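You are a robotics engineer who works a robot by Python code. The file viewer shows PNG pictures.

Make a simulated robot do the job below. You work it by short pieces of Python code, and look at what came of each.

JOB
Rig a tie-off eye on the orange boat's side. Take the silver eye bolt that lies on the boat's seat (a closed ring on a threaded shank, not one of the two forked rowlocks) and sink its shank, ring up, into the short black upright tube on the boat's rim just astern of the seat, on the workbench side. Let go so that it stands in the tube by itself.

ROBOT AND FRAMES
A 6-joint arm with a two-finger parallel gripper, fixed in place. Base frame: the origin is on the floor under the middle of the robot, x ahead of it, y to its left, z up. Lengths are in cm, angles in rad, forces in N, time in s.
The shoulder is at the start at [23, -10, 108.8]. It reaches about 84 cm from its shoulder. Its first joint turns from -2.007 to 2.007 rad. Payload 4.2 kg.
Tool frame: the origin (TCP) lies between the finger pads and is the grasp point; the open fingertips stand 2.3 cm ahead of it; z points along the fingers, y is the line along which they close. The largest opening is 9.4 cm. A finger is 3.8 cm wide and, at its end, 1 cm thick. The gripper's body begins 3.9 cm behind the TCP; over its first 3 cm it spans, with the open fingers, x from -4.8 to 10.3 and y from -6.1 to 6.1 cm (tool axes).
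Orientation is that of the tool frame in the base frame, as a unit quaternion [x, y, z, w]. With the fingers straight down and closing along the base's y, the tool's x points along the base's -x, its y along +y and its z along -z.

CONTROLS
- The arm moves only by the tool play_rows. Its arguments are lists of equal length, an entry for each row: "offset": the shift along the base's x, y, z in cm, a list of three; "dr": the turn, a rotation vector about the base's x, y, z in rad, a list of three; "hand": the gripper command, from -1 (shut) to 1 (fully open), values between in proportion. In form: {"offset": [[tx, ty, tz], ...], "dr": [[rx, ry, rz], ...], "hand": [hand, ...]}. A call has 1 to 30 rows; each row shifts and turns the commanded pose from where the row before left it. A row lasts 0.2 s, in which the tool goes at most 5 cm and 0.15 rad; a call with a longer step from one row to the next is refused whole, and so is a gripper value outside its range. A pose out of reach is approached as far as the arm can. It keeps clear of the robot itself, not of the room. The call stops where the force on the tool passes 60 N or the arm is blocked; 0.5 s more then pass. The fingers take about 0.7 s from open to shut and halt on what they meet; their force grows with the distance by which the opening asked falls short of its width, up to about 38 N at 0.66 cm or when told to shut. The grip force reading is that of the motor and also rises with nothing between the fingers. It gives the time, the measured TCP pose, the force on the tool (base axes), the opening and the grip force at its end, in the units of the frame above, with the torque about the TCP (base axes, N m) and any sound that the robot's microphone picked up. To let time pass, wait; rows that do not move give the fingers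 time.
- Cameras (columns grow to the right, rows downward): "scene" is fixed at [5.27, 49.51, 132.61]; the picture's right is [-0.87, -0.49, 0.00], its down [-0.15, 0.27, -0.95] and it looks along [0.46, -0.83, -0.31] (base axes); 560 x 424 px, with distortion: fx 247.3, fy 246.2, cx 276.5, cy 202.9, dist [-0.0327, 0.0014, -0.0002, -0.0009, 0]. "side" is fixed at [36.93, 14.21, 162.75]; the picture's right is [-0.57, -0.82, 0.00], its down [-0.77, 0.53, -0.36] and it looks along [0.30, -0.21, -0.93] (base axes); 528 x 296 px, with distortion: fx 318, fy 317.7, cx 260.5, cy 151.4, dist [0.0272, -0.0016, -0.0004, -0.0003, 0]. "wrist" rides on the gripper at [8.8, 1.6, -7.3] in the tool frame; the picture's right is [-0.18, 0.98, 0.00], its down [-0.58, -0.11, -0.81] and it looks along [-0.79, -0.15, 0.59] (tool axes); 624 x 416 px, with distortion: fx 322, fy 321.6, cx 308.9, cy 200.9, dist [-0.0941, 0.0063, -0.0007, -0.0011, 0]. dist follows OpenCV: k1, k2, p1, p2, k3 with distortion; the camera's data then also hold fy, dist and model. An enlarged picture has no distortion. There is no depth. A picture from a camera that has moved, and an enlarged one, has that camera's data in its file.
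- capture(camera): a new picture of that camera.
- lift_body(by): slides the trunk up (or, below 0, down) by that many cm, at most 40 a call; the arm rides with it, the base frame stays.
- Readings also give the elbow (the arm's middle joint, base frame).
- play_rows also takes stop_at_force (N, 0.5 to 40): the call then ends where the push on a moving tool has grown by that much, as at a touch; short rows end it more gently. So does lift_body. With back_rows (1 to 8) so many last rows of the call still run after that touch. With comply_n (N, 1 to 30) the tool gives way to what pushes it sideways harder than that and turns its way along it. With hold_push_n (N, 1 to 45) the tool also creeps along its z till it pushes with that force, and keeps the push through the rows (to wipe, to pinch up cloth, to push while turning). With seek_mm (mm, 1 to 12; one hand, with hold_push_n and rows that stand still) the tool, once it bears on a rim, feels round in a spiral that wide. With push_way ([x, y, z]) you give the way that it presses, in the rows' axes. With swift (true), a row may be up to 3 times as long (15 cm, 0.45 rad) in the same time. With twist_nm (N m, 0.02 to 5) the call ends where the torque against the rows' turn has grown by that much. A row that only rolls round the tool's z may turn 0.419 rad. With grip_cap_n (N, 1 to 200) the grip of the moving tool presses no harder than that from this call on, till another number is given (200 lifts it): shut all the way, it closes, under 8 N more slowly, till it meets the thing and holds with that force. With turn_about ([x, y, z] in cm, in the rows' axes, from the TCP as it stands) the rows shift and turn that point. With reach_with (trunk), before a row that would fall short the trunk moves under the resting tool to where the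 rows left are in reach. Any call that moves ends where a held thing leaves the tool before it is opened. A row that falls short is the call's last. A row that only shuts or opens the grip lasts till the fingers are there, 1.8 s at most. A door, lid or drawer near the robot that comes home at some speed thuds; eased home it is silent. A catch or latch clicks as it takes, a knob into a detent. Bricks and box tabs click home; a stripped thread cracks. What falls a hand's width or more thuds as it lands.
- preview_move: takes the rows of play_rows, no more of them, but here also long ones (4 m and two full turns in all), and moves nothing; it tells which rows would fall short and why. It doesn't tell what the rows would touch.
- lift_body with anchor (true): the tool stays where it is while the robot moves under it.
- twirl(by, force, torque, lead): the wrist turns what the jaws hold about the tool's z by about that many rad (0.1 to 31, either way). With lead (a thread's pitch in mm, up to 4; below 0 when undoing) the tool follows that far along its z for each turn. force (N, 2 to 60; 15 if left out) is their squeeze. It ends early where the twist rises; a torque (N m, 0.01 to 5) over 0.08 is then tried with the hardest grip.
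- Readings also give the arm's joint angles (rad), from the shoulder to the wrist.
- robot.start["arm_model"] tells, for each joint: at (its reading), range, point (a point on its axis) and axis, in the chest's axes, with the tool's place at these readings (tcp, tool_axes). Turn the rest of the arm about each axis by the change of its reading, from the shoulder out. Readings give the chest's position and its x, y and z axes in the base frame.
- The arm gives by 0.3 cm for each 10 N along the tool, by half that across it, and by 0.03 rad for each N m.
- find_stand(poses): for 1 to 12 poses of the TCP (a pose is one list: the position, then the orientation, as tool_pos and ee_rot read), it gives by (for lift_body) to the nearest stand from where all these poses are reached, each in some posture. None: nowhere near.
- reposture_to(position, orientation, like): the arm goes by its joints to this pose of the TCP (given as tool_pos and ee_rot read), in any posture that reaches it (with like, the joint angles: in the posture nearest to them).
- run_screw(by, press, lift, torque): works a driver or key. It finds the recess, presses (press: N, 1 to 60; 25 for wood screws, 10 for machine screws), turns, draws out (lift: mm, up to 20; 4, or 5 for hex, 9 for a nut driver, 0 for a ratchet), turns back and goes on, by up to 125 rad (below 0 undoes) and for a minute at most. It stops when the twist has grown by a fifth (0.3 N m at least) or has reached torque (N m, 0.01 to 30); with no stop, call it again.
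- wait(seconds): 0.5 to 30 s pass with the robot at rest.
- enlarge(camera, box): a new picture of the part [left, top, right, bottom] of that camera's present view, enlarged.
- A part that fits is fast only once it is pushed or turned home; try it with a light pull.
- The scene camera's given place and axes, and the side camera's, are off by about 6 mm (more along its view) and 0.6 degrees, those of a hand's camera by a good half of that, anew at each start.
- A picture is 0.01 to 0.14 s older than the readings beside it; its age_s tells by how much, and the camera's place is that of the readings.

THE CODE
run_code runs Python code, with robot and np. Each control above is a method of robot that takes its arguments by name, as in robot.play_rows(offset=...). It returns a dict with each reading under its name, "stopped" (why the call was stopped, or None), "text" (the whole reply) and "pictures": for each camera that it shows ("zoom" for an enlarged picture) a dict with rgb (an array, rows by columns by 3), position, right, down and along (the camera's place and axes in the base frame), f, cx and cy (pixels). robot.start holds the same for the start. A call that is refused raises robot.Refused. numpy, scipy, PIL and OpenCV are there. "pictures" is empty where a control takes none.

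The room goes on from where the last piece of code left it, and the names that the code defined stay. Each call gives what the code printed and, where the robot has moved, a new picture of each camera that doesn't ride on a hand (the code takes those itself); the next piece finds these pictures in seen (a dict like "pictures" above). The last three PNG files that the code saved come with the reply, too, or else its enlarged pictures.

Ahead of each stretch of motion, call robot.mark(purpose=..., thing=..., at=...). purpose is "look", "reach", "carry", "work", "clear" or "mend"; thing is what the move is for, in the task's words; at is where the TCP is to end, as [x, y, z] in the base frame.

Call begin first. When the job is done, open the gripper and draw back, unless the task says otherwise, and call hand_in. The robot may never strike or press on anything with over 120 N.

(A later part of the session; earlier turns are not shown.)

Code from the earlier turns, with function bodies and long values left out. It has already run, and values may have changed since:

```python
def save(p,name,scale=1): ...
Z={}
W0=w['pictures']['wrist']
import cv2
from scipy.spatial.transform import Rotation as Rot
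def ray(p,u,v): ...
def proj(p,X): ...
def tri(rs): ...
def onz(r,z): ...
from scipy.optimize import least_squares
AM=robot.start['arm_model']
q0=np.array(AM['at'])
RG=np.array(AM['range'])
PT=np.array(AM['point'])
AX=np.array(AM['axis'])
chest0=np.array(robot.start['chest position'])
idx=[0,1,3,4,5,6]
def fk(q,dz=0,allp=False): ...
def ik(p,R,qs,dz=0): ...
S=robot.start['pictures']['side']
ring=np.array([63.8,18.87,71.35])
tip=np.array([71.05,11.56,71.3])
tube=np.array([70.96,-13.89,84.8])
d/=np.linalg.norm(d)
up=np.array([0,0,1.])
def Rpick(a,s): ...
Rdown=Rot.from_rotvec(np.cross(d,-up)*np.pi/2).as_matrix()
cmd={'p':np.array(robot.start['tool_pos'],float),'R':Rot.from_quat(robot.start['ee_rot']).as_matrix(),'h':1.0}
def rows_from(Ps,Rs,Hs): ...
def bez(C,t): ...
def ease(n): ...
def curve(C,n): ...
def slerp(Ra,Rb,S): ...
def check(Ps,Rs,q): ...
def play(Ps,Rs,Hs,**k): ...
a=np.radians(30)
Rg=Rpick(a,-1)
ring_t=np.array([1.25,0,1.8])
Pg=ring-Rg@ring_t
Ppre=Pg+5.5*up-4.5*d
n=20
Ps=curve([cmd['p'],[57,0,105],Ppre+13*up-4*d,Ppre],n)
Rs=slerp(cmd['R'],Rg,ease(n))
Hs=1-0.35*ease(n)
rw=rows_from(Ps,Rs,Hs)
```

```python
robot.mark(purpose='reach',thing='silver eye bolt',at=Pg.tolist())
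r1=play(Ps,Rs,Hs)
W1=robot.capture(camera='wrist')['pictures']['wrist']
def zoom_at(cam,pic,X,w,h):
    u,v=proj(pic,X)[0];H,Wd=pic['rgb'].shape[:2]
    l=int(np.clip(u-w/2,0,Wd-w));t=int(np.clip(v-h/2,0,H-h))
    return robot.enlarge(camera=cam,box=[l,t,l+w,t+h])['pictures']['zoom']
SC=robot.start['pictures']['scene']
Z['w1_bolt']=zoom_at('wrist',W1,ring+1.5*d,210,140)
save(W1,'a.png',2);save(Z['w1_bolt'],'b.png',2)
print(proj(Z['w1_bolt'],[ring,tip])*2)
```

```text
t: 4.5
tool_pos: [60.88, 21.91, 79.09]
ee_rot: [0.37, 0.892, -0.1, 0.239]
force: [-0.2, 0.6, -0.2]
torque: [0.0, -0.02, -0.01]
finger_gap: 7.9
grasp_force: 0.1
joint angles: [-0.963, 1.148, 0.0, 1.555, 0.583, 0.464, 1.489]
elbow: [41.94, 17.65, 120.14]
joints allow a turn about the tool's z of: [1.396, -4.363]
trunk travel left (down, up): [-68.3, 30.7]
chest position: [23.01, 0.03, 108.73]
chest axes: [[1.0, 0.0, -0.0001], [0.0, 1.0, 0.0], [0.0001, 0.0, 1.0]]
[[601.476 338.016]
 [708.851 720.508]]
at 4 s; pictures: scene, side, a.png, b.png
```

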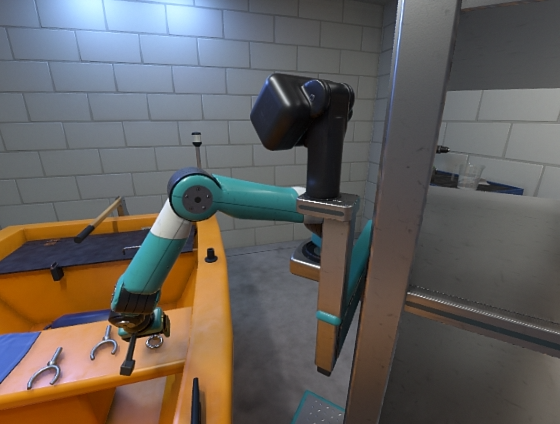

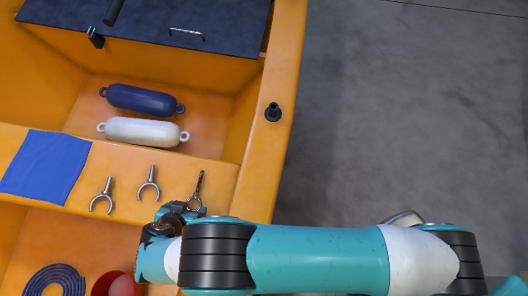

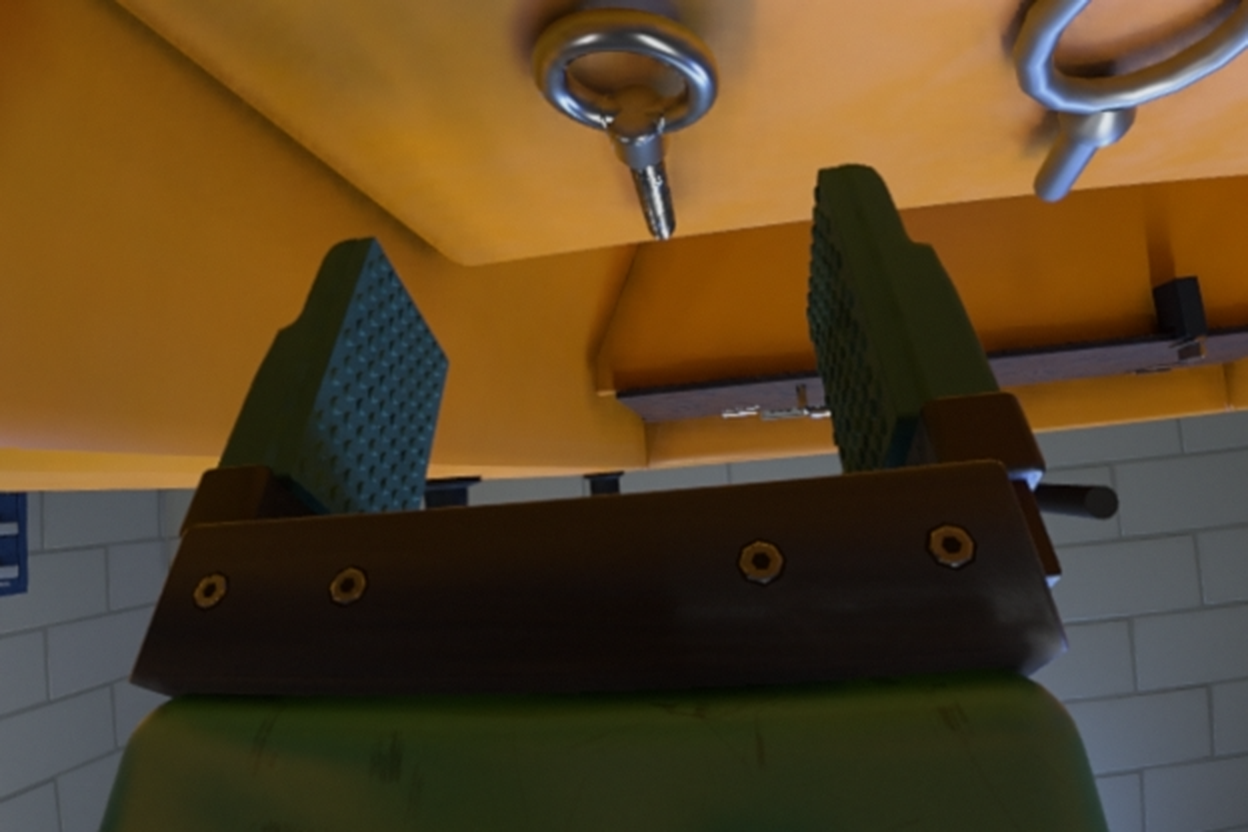

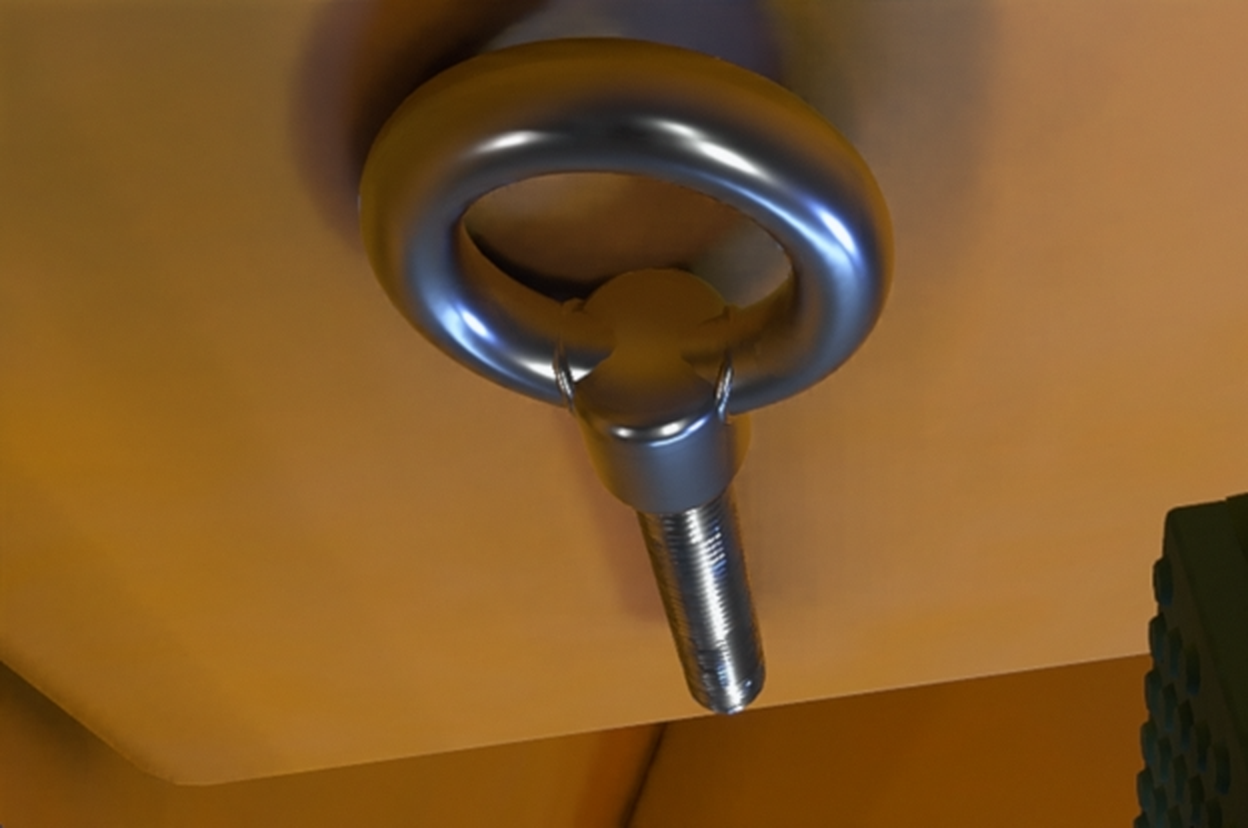

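```python
def pose(r): return np.array(r['tool_pos'],float),Rot.from_quat(r['ee_rot']).as_matrix()
p1,R1=pose(r1)
print(r1['tool_pos'],r1['ee_rot'],R1.T@(W1['position']-p1),R1.T@W1['along'],R1.T@W1['right'])
p0,R0=pose(robot.start)
print(R0.T@(W0['position']-p0),R0.T@W0['along'],R0.T@W0['right'])
print('fk',fk(np.array(r1['joint angles']))[0],fk(np.array(robot.start['joint angles']))[0])
g=r1['finger_gap']/2
cor=np.array([[1.9,-g,2.3],[-1.9,-g,2.3],[1.9,g,2.3],[-1.9,g,2.3]])
Z['w1_L']=robot.enlarge(camera='wrist',box=[130,100,280,200])['pictures']['zoom']
Z['w1_R']=robot.enlarge(camera='wrist',box=[340,70,490,170])['pictures']['zoom']
Z['sc1']=zoom_at('scene',SC,(ring+p1)/2,72,54)
def draw(p,X,name,s=2):
    im=cv2.resize(p['rgb'],None,fx=s,fy=s,interpolation=cv2.INTER_CUBIC)
    im=(255*(im/255.)**0.7).astype(np.uint8)
    for u,v in proj(p,X):
        cv2.circle(im,(int(round((u+.5)*s-.5)),int(round((v+.5)*s-.5))),2,(255,0,0),-1)
    save(im,name)
X=p1+cor@R1.T
for k,nm in (('w1_L','a.png'),('w1_R','b.png'),('sc1','c.png')):
    draw(Z[k],X,nm);print(proj(Z[k],X)*2)
```

```text
[60.88, 21.91, 79.09] [0.37, 0.892, -0.1, 0.239] [ 8.724  1.509 -7.01 ] [-0.792 -0.147  0.593] [-0.183  0.983 -0.002]
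[ 8.88  1.46 -7.12] [-0.792 -0.147  0.592] [-0.183  0.983  0.   ]
fk [60.889 21.896 79.032] [ 56.312 -21.703 106.524]
[[ 575.012  195.878]
 [ 880.238  710.711]
 [2357.268  -84.51 ]
 [2293.397  536.382]]
[[-1117.619   444.99 ]
 [ -819.621   947.63 ]
 [  622.432   171.242]
 [  560.073   777.429]]
[[775.094 454.051]
 [787.547 237.831]
 [299.776 555.071]
 [329.793 328.662]]
at 4 s; pictures: a.png, b.png, c.png
```

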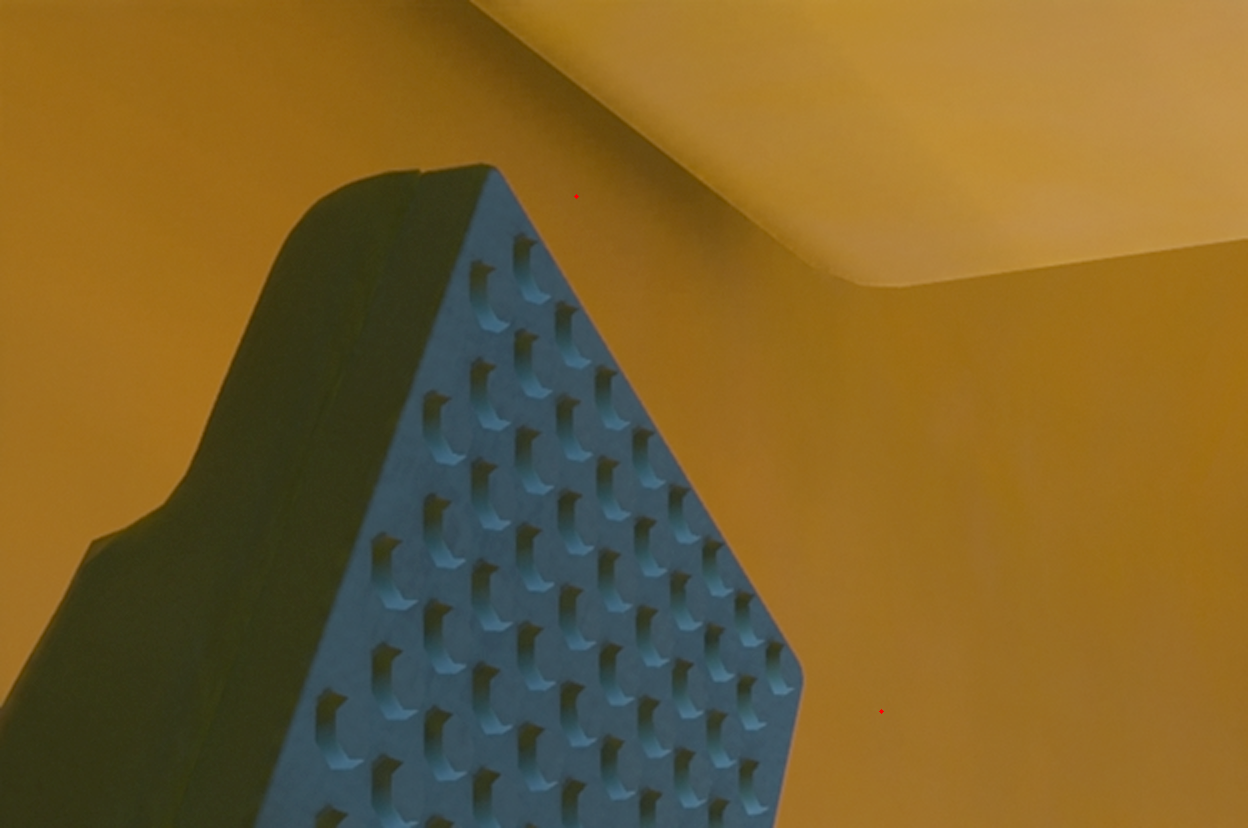

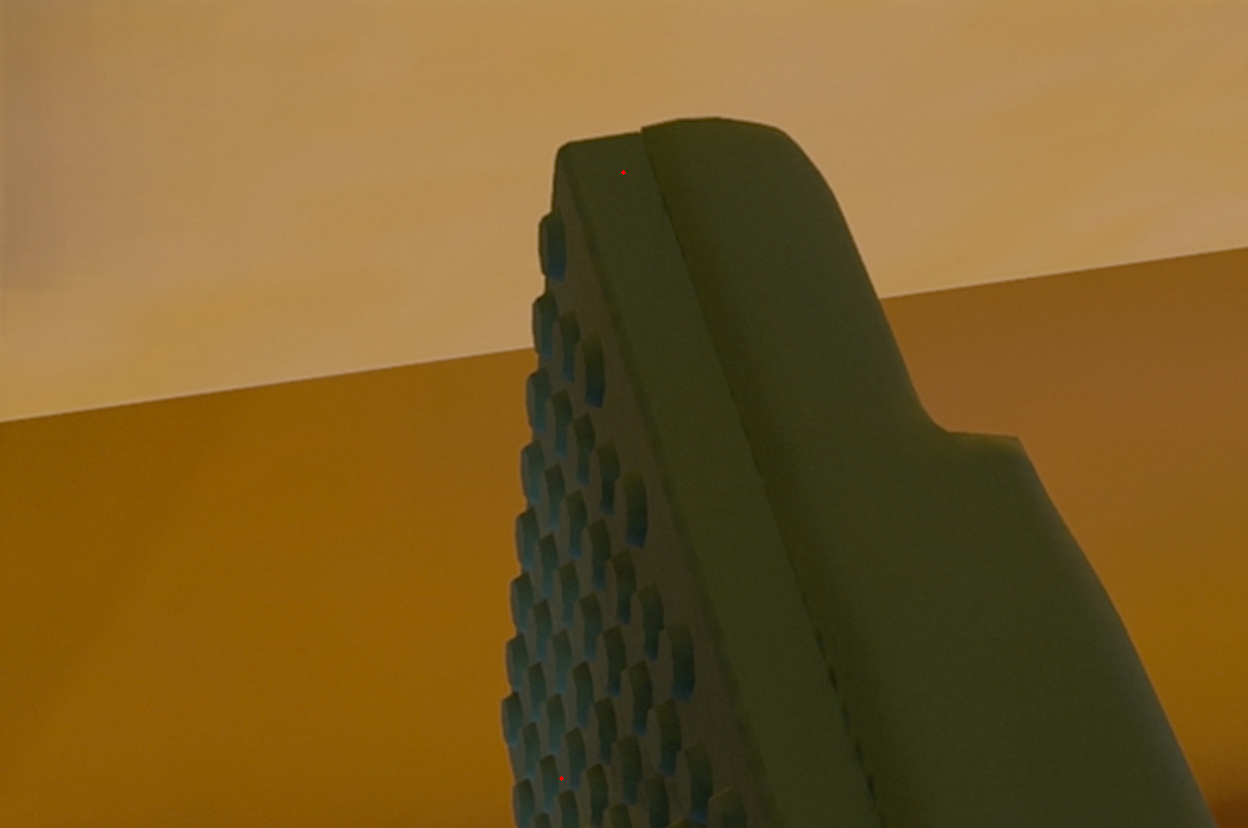

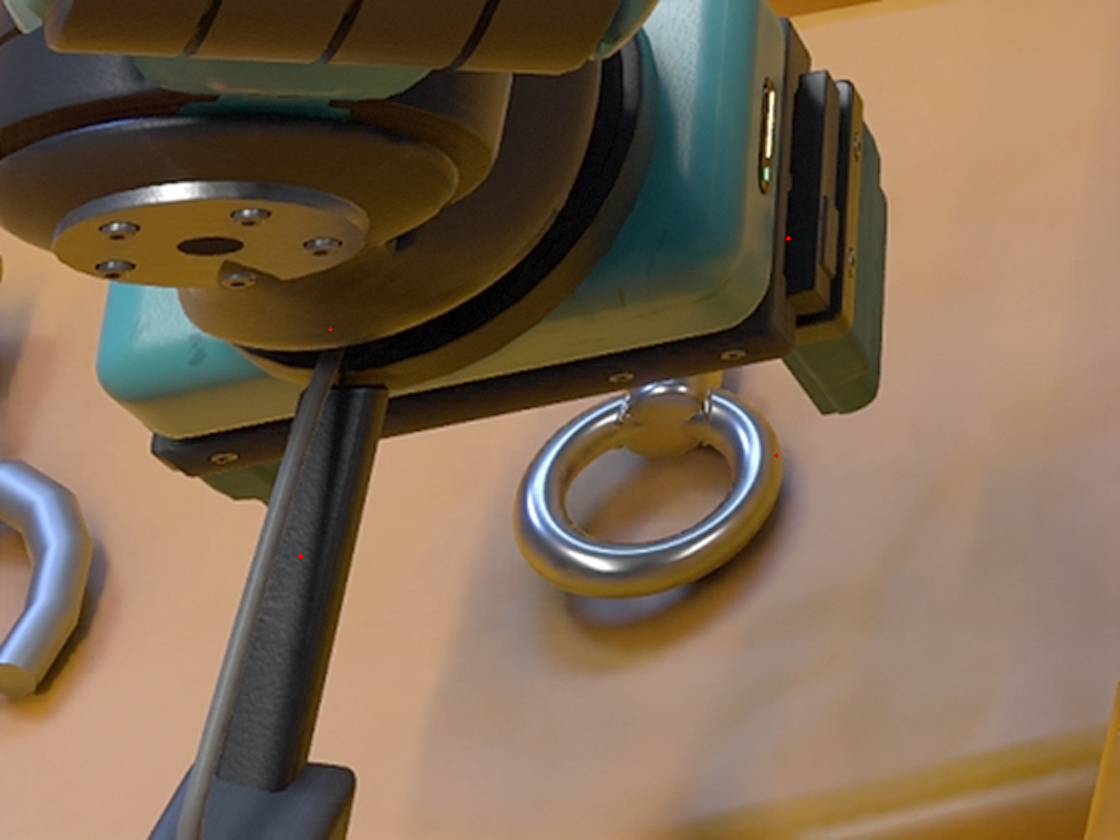

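```python
def camR(p):
    M=np.stack([p['right'],p['down'],p['along']],1);U,_,V=np.linalg.svd(M);return U@V
Mn=R0.T@camR(W0); tn=np.array([8.8,1.6,-7.3])
def toolpose(W):
    R=camR(W)@Mn.T; return W['position']-R@tn,R
def corr(p,e):
    R=camR(p);R2=R@Rot.from_rotvec(e[3:]).as_matrix()
    o=dict(p);o.update(position=p['position']+R@e[:3],right=R2[:,0],down=R2[:,1],along=R2[:,2]);return o
def px(uv,s): return (np.array(uv,float)+.5)/s-.5
def rays(p,uv): return p['position'],np.array([ray(p,u,v)[1] for u,v in uv])
TH=np.linspace(0,2*np.pi,720,endpoint=False)
def torus_d(p,uv,c,B,Rr):
    o,D=rays(p,uv);C=c+Rr*(np.outer(np.cos(TH),B[:,0])+np.outer(np.sin(TH),B[:,1]))-o
    return np.sqrt(np.maximum((C**2).sum(1)[None]-(D@C.T)**2,0)).min(1)
def line_d(p,uv,c,ax):
    o,D=rays(p,uv);N=np.cross(D,ax);N/=np.linalg.norm(N,axis=1)[:,None];return np.abs(N@(c-o))
Z['W0']=W0;Z['W1']=W1
def camof(k): return 'side' if k.startswith('si') else 'scene' if k.startswith('sc') else 'wrist'
tor={'w1_bolt':px([(360,205),(381,135),(430,83),(500,51),(600,37),(700,53),(790,88),(860,155),(893,250),(868,335),(810,387),(760,408),(530,395),(460,360),(400,308),(370,260),(461,225),(490,192),(580,171),(680,185),(760,225),(793,275),(486,258),(520,283)],2),
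 'side_bolt':px([(537,545),(751,545),(640,648),(565,475),(600,453),(570,620),(724,612),(578,545),(711,545),(642,609)],2.5),
 'scene_bolt':px([(422,590),(689,530),(520,667),(470,497),(640,620),(660,479),(475,575),(640,545),(540,613)],2)}
shk={'w1_bolt':px([(638,515),(685,680),(733,497),(764,665)],2),'side_bolt':px([(726,135),(659,392),(776,142),(710,398)],2.5),'scene_bolt':px([(616,185),(565,398),(671,188),(623,400)],2),'w0_bolt':px([(420,372),(915,3),(462,458),(1050,12)],2)}
TP={0:toolpose(W0),1:toolpose(W1)}
# observations of tool-fixed landmarks: (picture, pose, name, uv)
g0=9.39/2;g1=7.9/2
def tl(x):
    w,zt,bump,sx,sy1,sy2,sz=x
    L={}
    for k,g in ((0,g0),(1,g1)):
        L['Ln',k]=[w,-g-bump,zt];L['Lf',k]=[-w,-g-bump,zt];L['Rn',k]=[w,g+bump,zt];L['Rf',k]=[-w,g+bump,zt]
        L['s1',k]=[sx,-sy2,sz];L['s2',k]=[sx,-sy1,sz];L['s3',k]=[sx,sy1,sz];L['s4',k]=[sx,sy2,sz]
    return L
tob=[('w1_L',1,'Ln',px((494,161),2)),('w1_L',1,'Lf',px((805,674),2)),('w1_R',1,'Rn',px((558,143),2)),
 ('w_f',0,'Ln',px((697,74),2)),('w_f',0,'Lf',px((903,380),2)),('w0_tube',0,'Rn',px((976,319),2)),
 ('W1',1,'s1',px((210,591),2)),('W1',1,'s2',px((348,585),2)),('W1',1,'s3',px((761,562),2)),('W1',1,'s4',px((951,546),2)),
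 ('sc1',1,'Ln',px((824,415),2)),('sc1',1,'s1',px((733,355),2)),('sc1',1,'s2',px((621,378),2)),('sc1',1,'s4',px((223,459),2)),
 ('scene_f',0,'s1',px((649,355),2)),('scene_f',0,'s2',px((610,370),2)),('scene_f',0,'s3',px((507,409),2)),('scene_f',0,'s4',px((464,425),2)),('scene_f',0,'Ln',px((646,619),2)),('scene_f',0,'Lf',px((526,597),2)),
 ('side_f',0,'s4',px((437,371),2)),('side_f',0,'s3',px((495,335),2)),('side_f',0,'Ln',px((597,334),2))]
wob=[('side_tube','tube',(267,108)),('scene_tube','tube',px((571,302),2)),('w0_tube','tube',px((660,625),2)),
 ('w0_bolt','tip',px((411,436),2)),('side_bolt','tip',px((751,132),2.5)),('scene_bolt','tip',px((644,187),2)),('w1_bolt','tip',px((725,673),2))]
B0=np.stack([d,np.cross(up,d),up],1)
def unpack(x):
    E={'scene':x[0:6],'side':x[6:12],'wrist':x[12:18]}
    return E,x[18:25],x[25:28],Rot.from_rotvec(x[28:31]).as_matrix()@B0,x[31:35],x[35:38]
def res(x,verbose=False):
    E,t,c,B,(Rr,rr,rs_,Ln),tb=unpack(x);out=[]
    C={k:corr(Z[k],E[camof(k)]) for k in Z}
    for k in ('scene','side'): out+=list(E[k]/[.35,.35,.6,.007,.007,.007])
    out+=list(E['wrist']/[.2,.2,.35,.004,.004,.004])
    out+=list((t[:3]-[1.9,2.3,.05])/[.05,.05,.04])
    L=tl(t)
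    for k,i,nm,uv in tob:
        X=TP[i][0]+TP[i][1]@L[nm,i];o,D=ray(C[k],*uv);e=np.cross(X-o,D)
        out+=list(e/(.02 if camof(k)=='wrist' else .08))
        if verbose: print(k,nm,round(np.linalg.norm(e),3))
    for k,nm,uv in wob:
        X=tb if nm=='tube' else c+Ln*B[:,0];o,D=ray(C[k],*uv);e=np.cross(X-o,D);out+=list(e/.05)
        if verbose: print(k,nm,round(np.linalg.norm(e),3))
    for k,uv in tor.items():
        e=torus_d(C[k],uv,c,B,Rr)-rr;out+=list(e/(.03 if k[0]=='w' else .06))
        if verbose: print(k,e)
    for k,uv in shk.items():
        e=line_d(C[k],uv,c,B[:,0])-rs_;out+=list(e/.05)
        if verbose: print(k,e)
    return np.array(out)
x0=np.r_[np.zeros(18),1.9,2.3,.05,2.4,2.8,4.6,-4.8,ring,0,0,0,2,.45,.6,10.25,tube]
sol=least_squares(res,x0,x_scale='jac');res(sol.x,True)
E,tt,c_,B_,dims,tube_=unpack(sol.x)
sd=np.sqrt(np.diag(np.linalg.inv(sol.jac.T@sol.jac)))
print(E,tt,c_,B_,dims,tube_,sd[25:28],sd[35:],sep='\n')
print('ring in tool',TP[1][1].T@(c_-TP[1][0]),'tool',TP[1][0],TP[0][0], Rot.from_matrix(TP[1][1]@Rg.T).as_rotvec())
```

```text
w1_L Ln 0.018
w1_L Lf 0.011
w1_R Rn 0.022
w_f Ln 0.021
w_f Lf 0.014
w0_tube Rn 0.032
W1 s1 0.03
W1 s2 0.037
W1 s3 0.029
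W1 s4 0.034
sc1 Ln 0.046
sc1 s1 0.08
sc1 s2 0.077
sc1 s4 0.126
scene_f s1 0.008
scene_f s2 0.008
scene_f s3 0.056
scene_f s4 0.029
scene_f Ln 0.034
scene_f Lf 0.026
side_f s4 0.044
side_f s3 0.022
side_f Ln 0.139
side_tube tube 0.033
scene_tube tube 0.035
w0_tube tube 0.033
w0_bolt tip 0.1
side_bolt tip 0.101
scene_bolt tip 0.109
w1_bolt tip 0.176
w1_bolt [-0.087  0.14   0.23   0.222  0.152  0.035 -0.045 -0.118 -0.026  0.078
  0.047 -0.035 -0.219 -0.044 -0.141 -0.365 -0.138 -0.234 -0.161 -0.001
  0.15  -0.054  0.16   0.439]
side_bolt [ 0.014 -0.063 -0.043  0.049 -0.072 -0.09   0.029  0.078  0.133  0.087]
scene_bolt [-0.068 -0.054 -0.025  0.166  0.176 -0.378  0.097 -0.013  0.036]
w1_bolt [-0.175 -0.049  0.121  0.052]
side_bolt [0.02  0.017 0.06  0.048]
scene_bolt [-0.018 -0.014  0.059  0.024]
w0_bolt [ 0.029 -0.042 -0.018 -0.112]
{'scene': array([ 0.537,  0.232, -0.675, -0.001, -0.009,  0.006]), 'side': array([-0.004,  0.337, -0.072,  0.002, -0.005, -0.005]), 'wrist': array([ 0.22 , -0.028,  0.202, -0.001,  0.006, -0.   ])}
[ 1.861  2.32   0.072  2.724  2.129  3.889 -4.812]
[63.819 19.485 71.313]
[[ 0.718  0.694  0.058]
 [-0.695  0.718  0.018]
 [-0.029 -0.053  0.998]]
[ 2.13   0.424  0.566 10.443]
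[ 71.276 -13.428  84.572]
[0.055 0.07  0.06 ]
[0.067 0.056 0.086]
ring in tool [0.675 0.439 8.333] tool [60.974 21.706 78.867] [ 56.19 -21.82 106.41] [ 0.    -0.     0.004]
at 4 s; pictures: none, as the robot has not moved
```

```python
print(sol.status,sol.nfev,sol.cost)
sols=[]
for roll in (-.2,.2):
    x1=x0.copy();x1[28:31]=d*roll
    s=least_squares(res,x1,loss='soft_l1',f_scale=1.5,max_nfev=80);print(roll,s.cost,s.status,s.nfev);sols.append(s)
sol=min(sols,key=lambda s:s.cost);res(sol.x,True)
E,tt,c_,B_,dims,tube_=unpack(sol.x)
print(E,tt,c_,B_,dims,tube_,sep='\n')
print('ring in tool',TP[1][1].T@(c_-TP[1][0]))
def boltpts(c,B,o):
    Rr,rr,rs_,Ln=dims;P=[]
    for th in TH[::15]:
        e=np.cos(th)*B[:,0]+np.sin(th)*B[:,1];t=-np.sin(th)*B[:,0]+np.cos(th)*B[:,1]
        C=c+Rr*e;nn=np.cross(C-o,t);nn/=np.linalg.norm(nn);P+=[C+rr*nn,C-rr*nn]
    for s in np.linspace(3.3,Ln,10):
        C=c+s*B[:,0];nn=np.cross(C-o,B[:,0]);nn/=np.linalg.norm(nn);P+=[C+rs_*nn,C-rs_*nn]
    for th in TH[::45]: P.append(c+Ln*B[:,0]+rs_*(np.cos(th)*B[:,1]+np.sin(th)*B[:,2]))
    return np.array(P)
for k,nm in (('w1_bolt','a.png'),('side_bolt','b.png'),('scene_bolt','c.png')):
    C=corr(Z[k],E[camof(k)]);draw(C,boltpts(c_,B_,C['position']),nm)
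```

```text
3 21 489.81617572896164
-0.2 162.07769534537638 3 39
0.2 162.07648963643317 3 30
w1_L Ln 0.011
w1_L Lf 0.008
w1_R Rn 0.008
w_f Ln 0.01
w_f Lf 0.008
w0_tube Rn 0.016
W1 s1 0.011
W1 s2 0.019
W1 s3 0.012
W1 s4 0.016
sc1 Ln 0.043
sc1 s1 0.026
sc1 s2 0.013
sc1 s4 0.053
scene_f s1 0.013
scene_f s2 0.006
scene_f s3 0.05
scene_f s4 0.031
scene_f Ln 0.043
scene_f Lf 0.043
side_f s4 0.026
side_f s3 0.011
side_f Ln 0.103
side_tube tube 0.009
scene_tube tube 0.005
w0_tube tube 0.007
w0_bolt tip 0.055
side_bolt tip 0.059
scene_bolt tip 0.053
w1_bolt tip 0.036
w1_bolt [-0.224  0.027  0.142  0.159  0.121  0.034 -0.018 -0.074 -0.     0.079
  0.04  -0.042 -0.226 -0.036 -0.005 -0.332 -0.017 -0.133 -0.099  0.021
  0.134 -0.04   0.283  0.556]
side_bolt [-0.006 -0.26  -0.025 -0.07  -0.239 -0.038 -0.072  0.095  0.32   0.068]
scene_bolt [-0.024 -0.271  0.085  0.025  0.128 -0.18   0.109  0.128 -0.047]
w1_bolt [-0.202 -0.019  0.157  0.027]
side_bolt [-0.003  0.047  0.068  0.002]
scene_bolt [-0.011  0.063  0.039 -0.067]
w0_bolt [ 0.015 -0.086 -0.02  -0.079]
{'scene': array([ 0.299, -0.062, -0.74 , -0.003, -0.006,  0.002]), 'side': array([ 0.033,  0.299,  0.262,  0.002, -0.004, -0.006]), 'wrist': array([ 0.263, -0.021,  0.2  , -0.001,  0.003, -0.004])}
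[ 1.865  2.308  0.075  2.693  2.143  3.909 -4.809]
[63.954 19.144 71.06 ]
[[ 0.724  0.689  0.034]
 [-0.69   0.724 -0.004]
 [-0.027 -0.021  0.999]]
[ 2.231  0.424  0.574 10.253]
[ 71.306 -13.535  84.433]
ring in tool [0.51  0.293 8.721]
at 4 s; pictures: a.png, b.png, c.png
```

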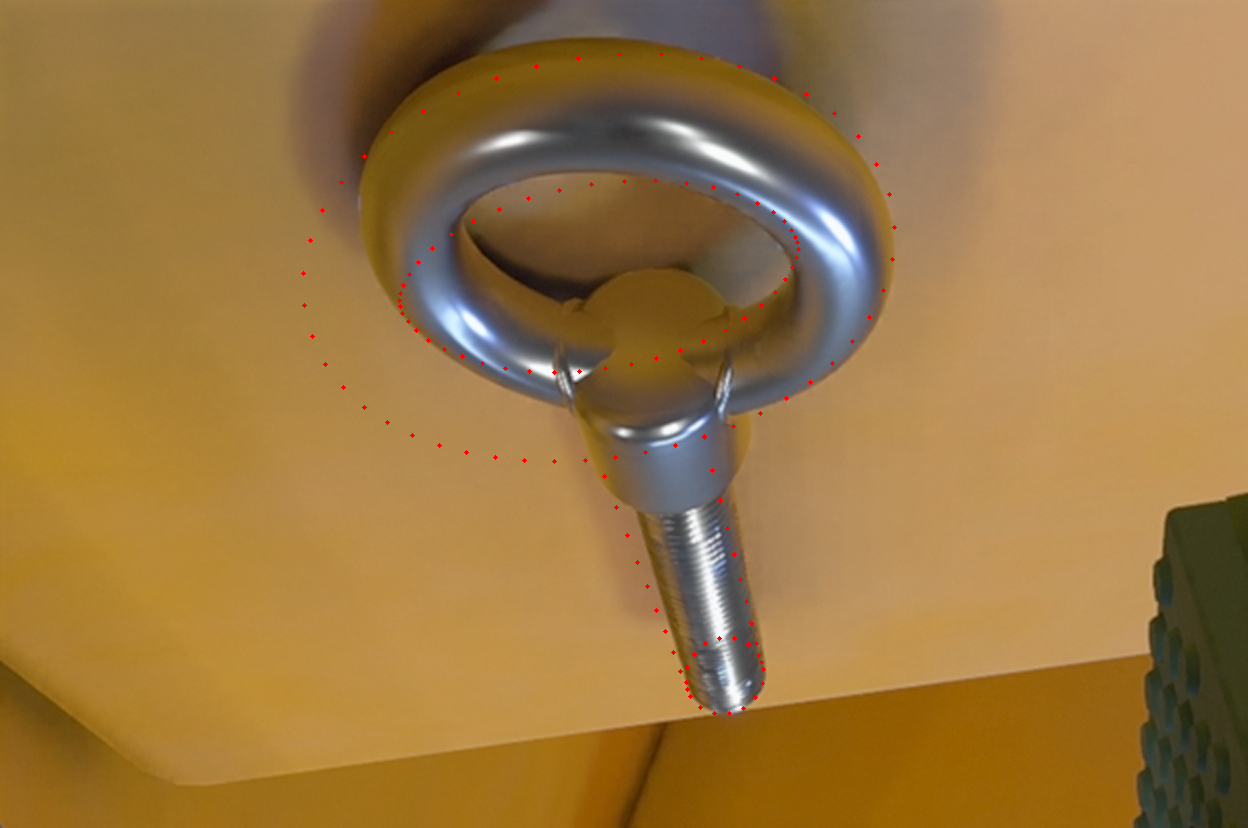

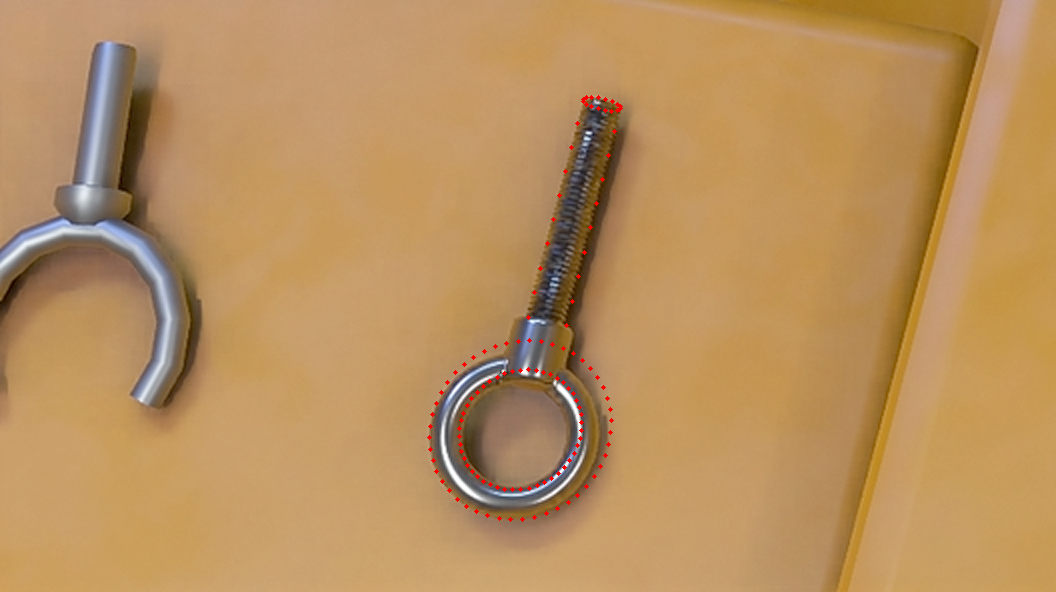

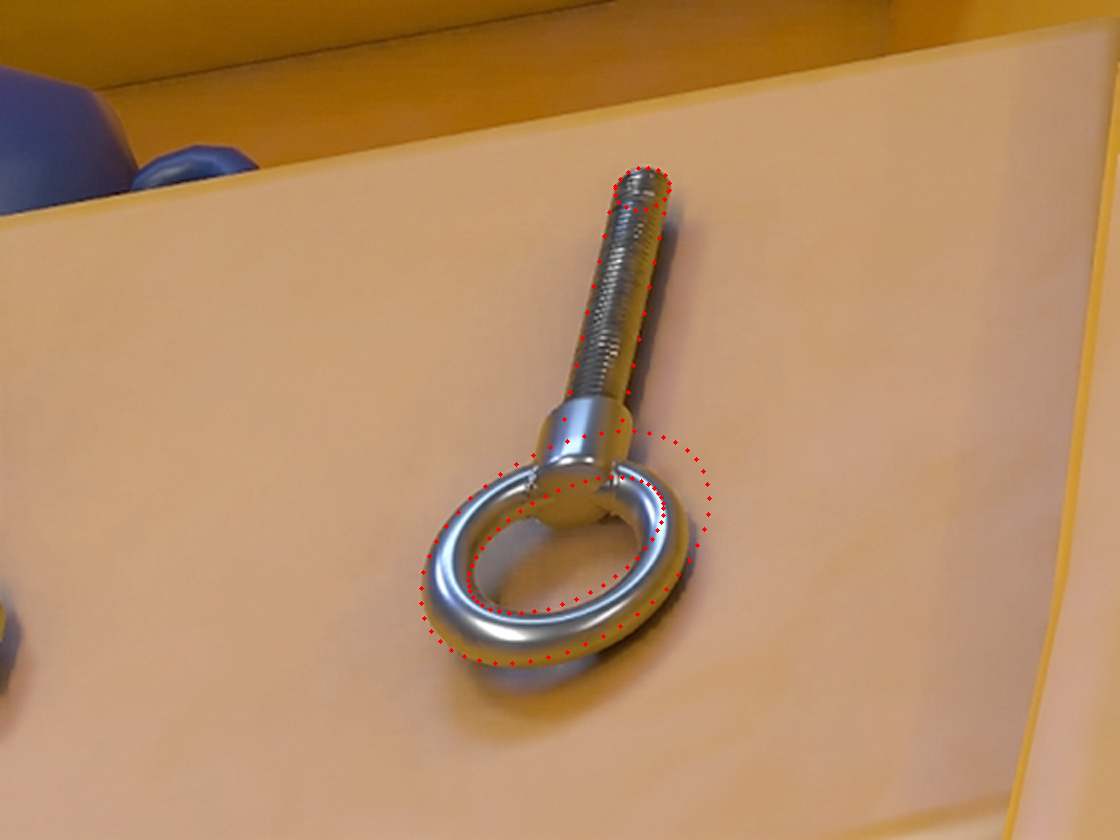

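```python
def torus_sd(p,uv,c,B,Rr):
    o,D=rays(p,uv);C=c+Rr*(np.outer(np.cos(TH),B[:,0])+np.outer(np.sin(TH),B[:,1]))-o
    m=np.sqrt(np.maximum((C**2).sum(1)[None]-(D@C.T)**2,0)).min(1)
    X=o+D*(((c-o)@B[:,2])/(D@B[:,2]))[:,None]
    return m*np.sign(np.linalg.norm(X-c,axis=1)-Rr)
sg={24:np.r_[np.ones(16),-np.ones(8)],10:np.r_[np.ones(7),-np.ones(3)],9:np.r_[np.ones(6),-np.ones(3)]}
def torus_d(p,uv,c,B,Rr): return torus_sd(p,uv,c,B,Rr)*sg[len(uv)]
x1=sol.x.copy();x1[28:31]=d*.2;x1[31]=2
sol=least_squares(res,x1,loss='soft_l1',f_scale=1.5,max_nfev=80);print(sol.cost);res(sol.x,True)
E,tt,c_,B_,dims,tube_=unpack(sol.x)
sd=np.sqrt(np.diag(np.linalg.inv(sol.jac.T@sol.jac)))
print(E,tt,c_,B_,dims,tube_,sd[25:28],sd[35:],sep='\n')
print('ring in tool',TP[1][1].T@(c_-TP[1][0]))
for k,nm in (('w1_bolt','a.png'),('scene_bolt','c.png')):
    C=corr(Z[k],E[camof(k)]);draw(C,boltpts(c_,B_,C['position']),nm)
```

```text
13.002744728504396
w1_L Ln 0.012
w1_L Lf 0.012
w1_R Rn 0.003
w_f Ln 0.009
w_f Lf 0.01
w0_tube Rn 0.008
W1 s1 0.007
W1 s2 0.012
W1 s3 0.003
W1 s4 0.005
sc1 Ln 0.021
sc1 s1 0.019
sc1 s2 0.014
sc1 s4 0.014
scene_f s1 0.013
scene_f s2 0.011
scene_f s3 0.028
scene_f s4 0.025
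scene_f Ln 0.042
scene_f Lf 0.044
side_f s4 0.038
side_f s3 0.018
side_f Ln 0.04
side_tube tube 0.018
scene_tube tube 0.011
w0_tube tube 0.014
w0_bolt tip 0.028
side_bolt tip 0.055
scene_bolt tip 0.017
w1_bolt tip 0.012
w1_bolt [ 0.006 -0.008 -0.007 -0.008  0.007  0.004  0.031  0.005 -0.012 -0.008
  0.     0.008 -0.004 -0.014 -0.011  0.006 -0.017  0.014  0.008  0.008
  0.008 -0.022  0.006  0.008]
side_bolt [ 0.028  0.03  -0.006  0.045 -0.033 -0.016  0.035 -0.006 -0.016 -0.013]
scene_bolt [-0.006  0.017  0.013 -0.015 -0.053 -0.04   0.033 -0.014 -0.008]
w1_bolt [-0.     0.026 -0.014  0.001]
side_bolt [0.039 0.005 0.016 0.038]
scene_bolt [ 0.017 -0.004  0.006  0.   ]
w0_bolt [-0.001 -0.097 -0.008 -0.07 ]
{'scene': array([ 0.064,  0.066, -0.725, -0.002, -0.004,  0.001]), 'side': array([-0.08 ,  0.004,  0.645,  0.   , -0.002,  0.   ]), 'wrist': array([ 0.305, -0.027,  0.183, -0.002, -0.   , -0.005])}
[ 1.867  2.29   0.081  2.654  2.163  3.942 -4.806]
[64.254 19.186 70.672]
[[ 0.705  0.693 -0.152]
 [-0.709  0.689 -0.148]
 [ 0.002  0.212  0.977]]
[ 1.977  0.457  0.577 10.282]
[ 71.325 -13.63   84.438]
[0.058 0.076 0.065]
[0.067 0.058 0.089]
ring in tool [0.546 0.535 9.147]
at 4 s; pictures: a.png, c.png
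```

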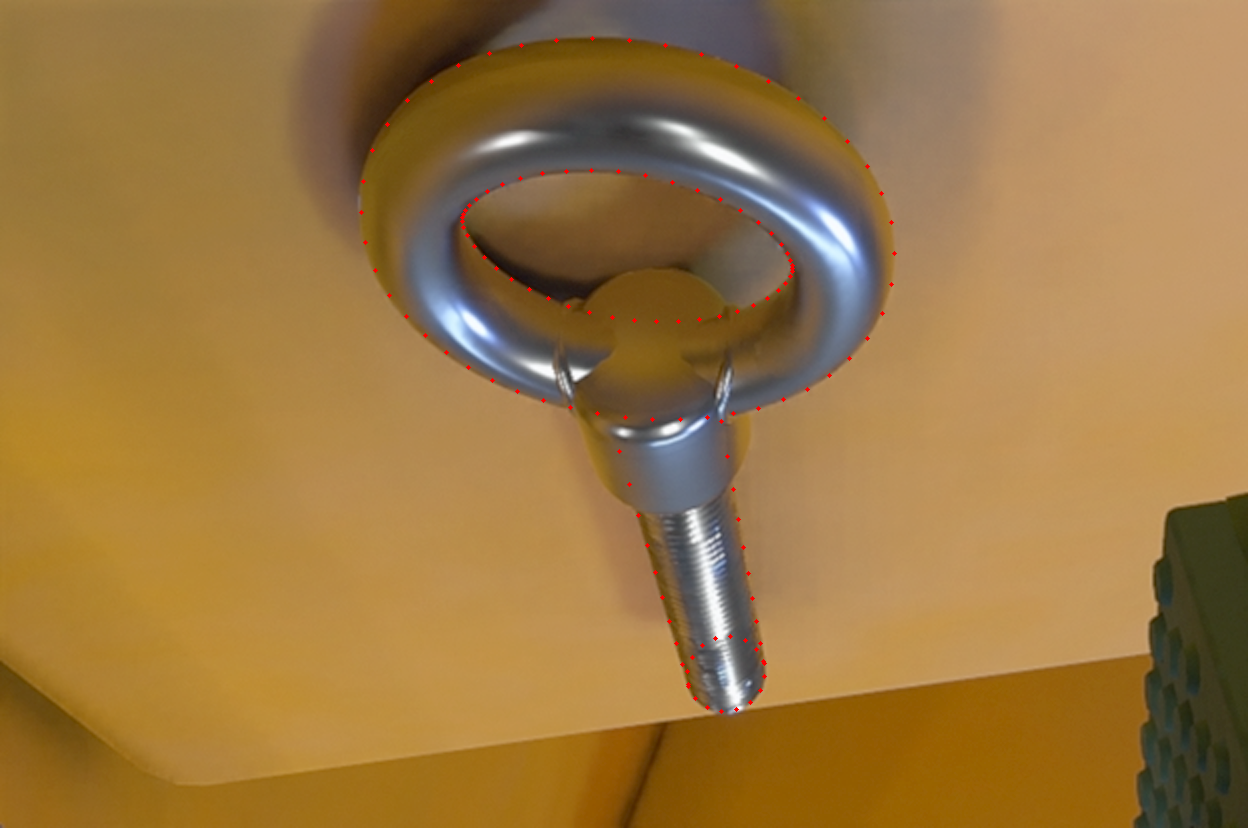

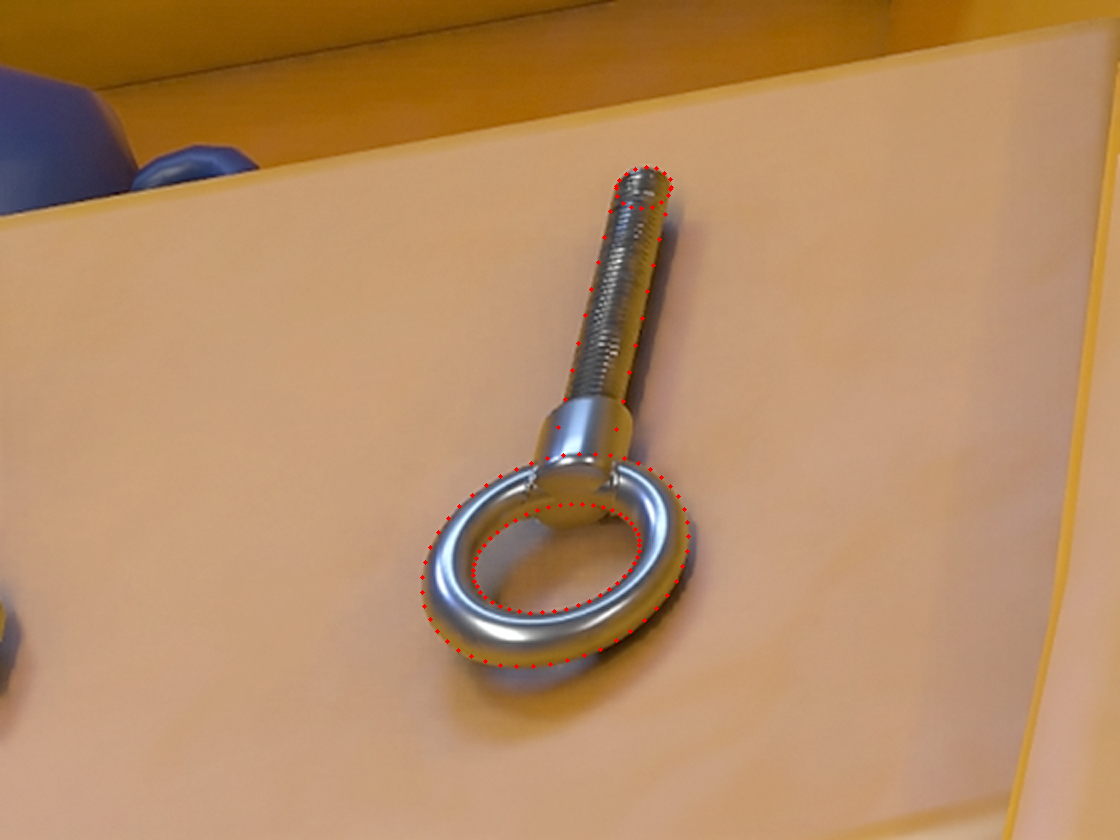

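```python
def CC(k): return corr(Z[k],E[camof(k)])
def circ(c,ax,r,n=24):
    u=np.cross(ax,[.3,.5,.8]);u/=np.linalg.norm(u);v=np.cross(ax,u);t=np.linspace(0,2*np.pi,n,endpoint=False)
    return c+r*(np.outer(np.cos(t),u)+np.outer(np.sin(t),v))
ax=B_[:,0]
X=np.vstack([circ(c_+s*ax,ax,.88) for s in (1.55,3.3)])
draw(CC('w1_bolt'),X,'a.png');draw(CC('side_bolt'),X,'b.png',3)
C=CC('w0_tube')
for nm,pts in (('bore',[(578,640),(741,610),(685,559),(640,691)]),('outer',[(516,652),(804,598),(695,505),(625,739)])):
    print(nm,[np.linalg.norm(onz(ray(C,*px(p,2)),tube_[2])-tube_).round(3) for p in pts])
X=np.vstack([circ(tube_,up,.77),circ(tube_,up,1.38),circ(tube_-4.15*up,up,2.5),circ(tube_-4.55*up,up,2.5)])
draw(CC('scene_tube'),X,'c.png')
```

```text
bore [np.float64(0.793), np.float64(0.777), np.float64(0.761), np.float64(0.823)]
outer [np.float64(1.398), np.float64(1.377), np.float64(1.374), np.float64(1.428)]
at 4 s; pictures: a.png, b.png, c.png
```

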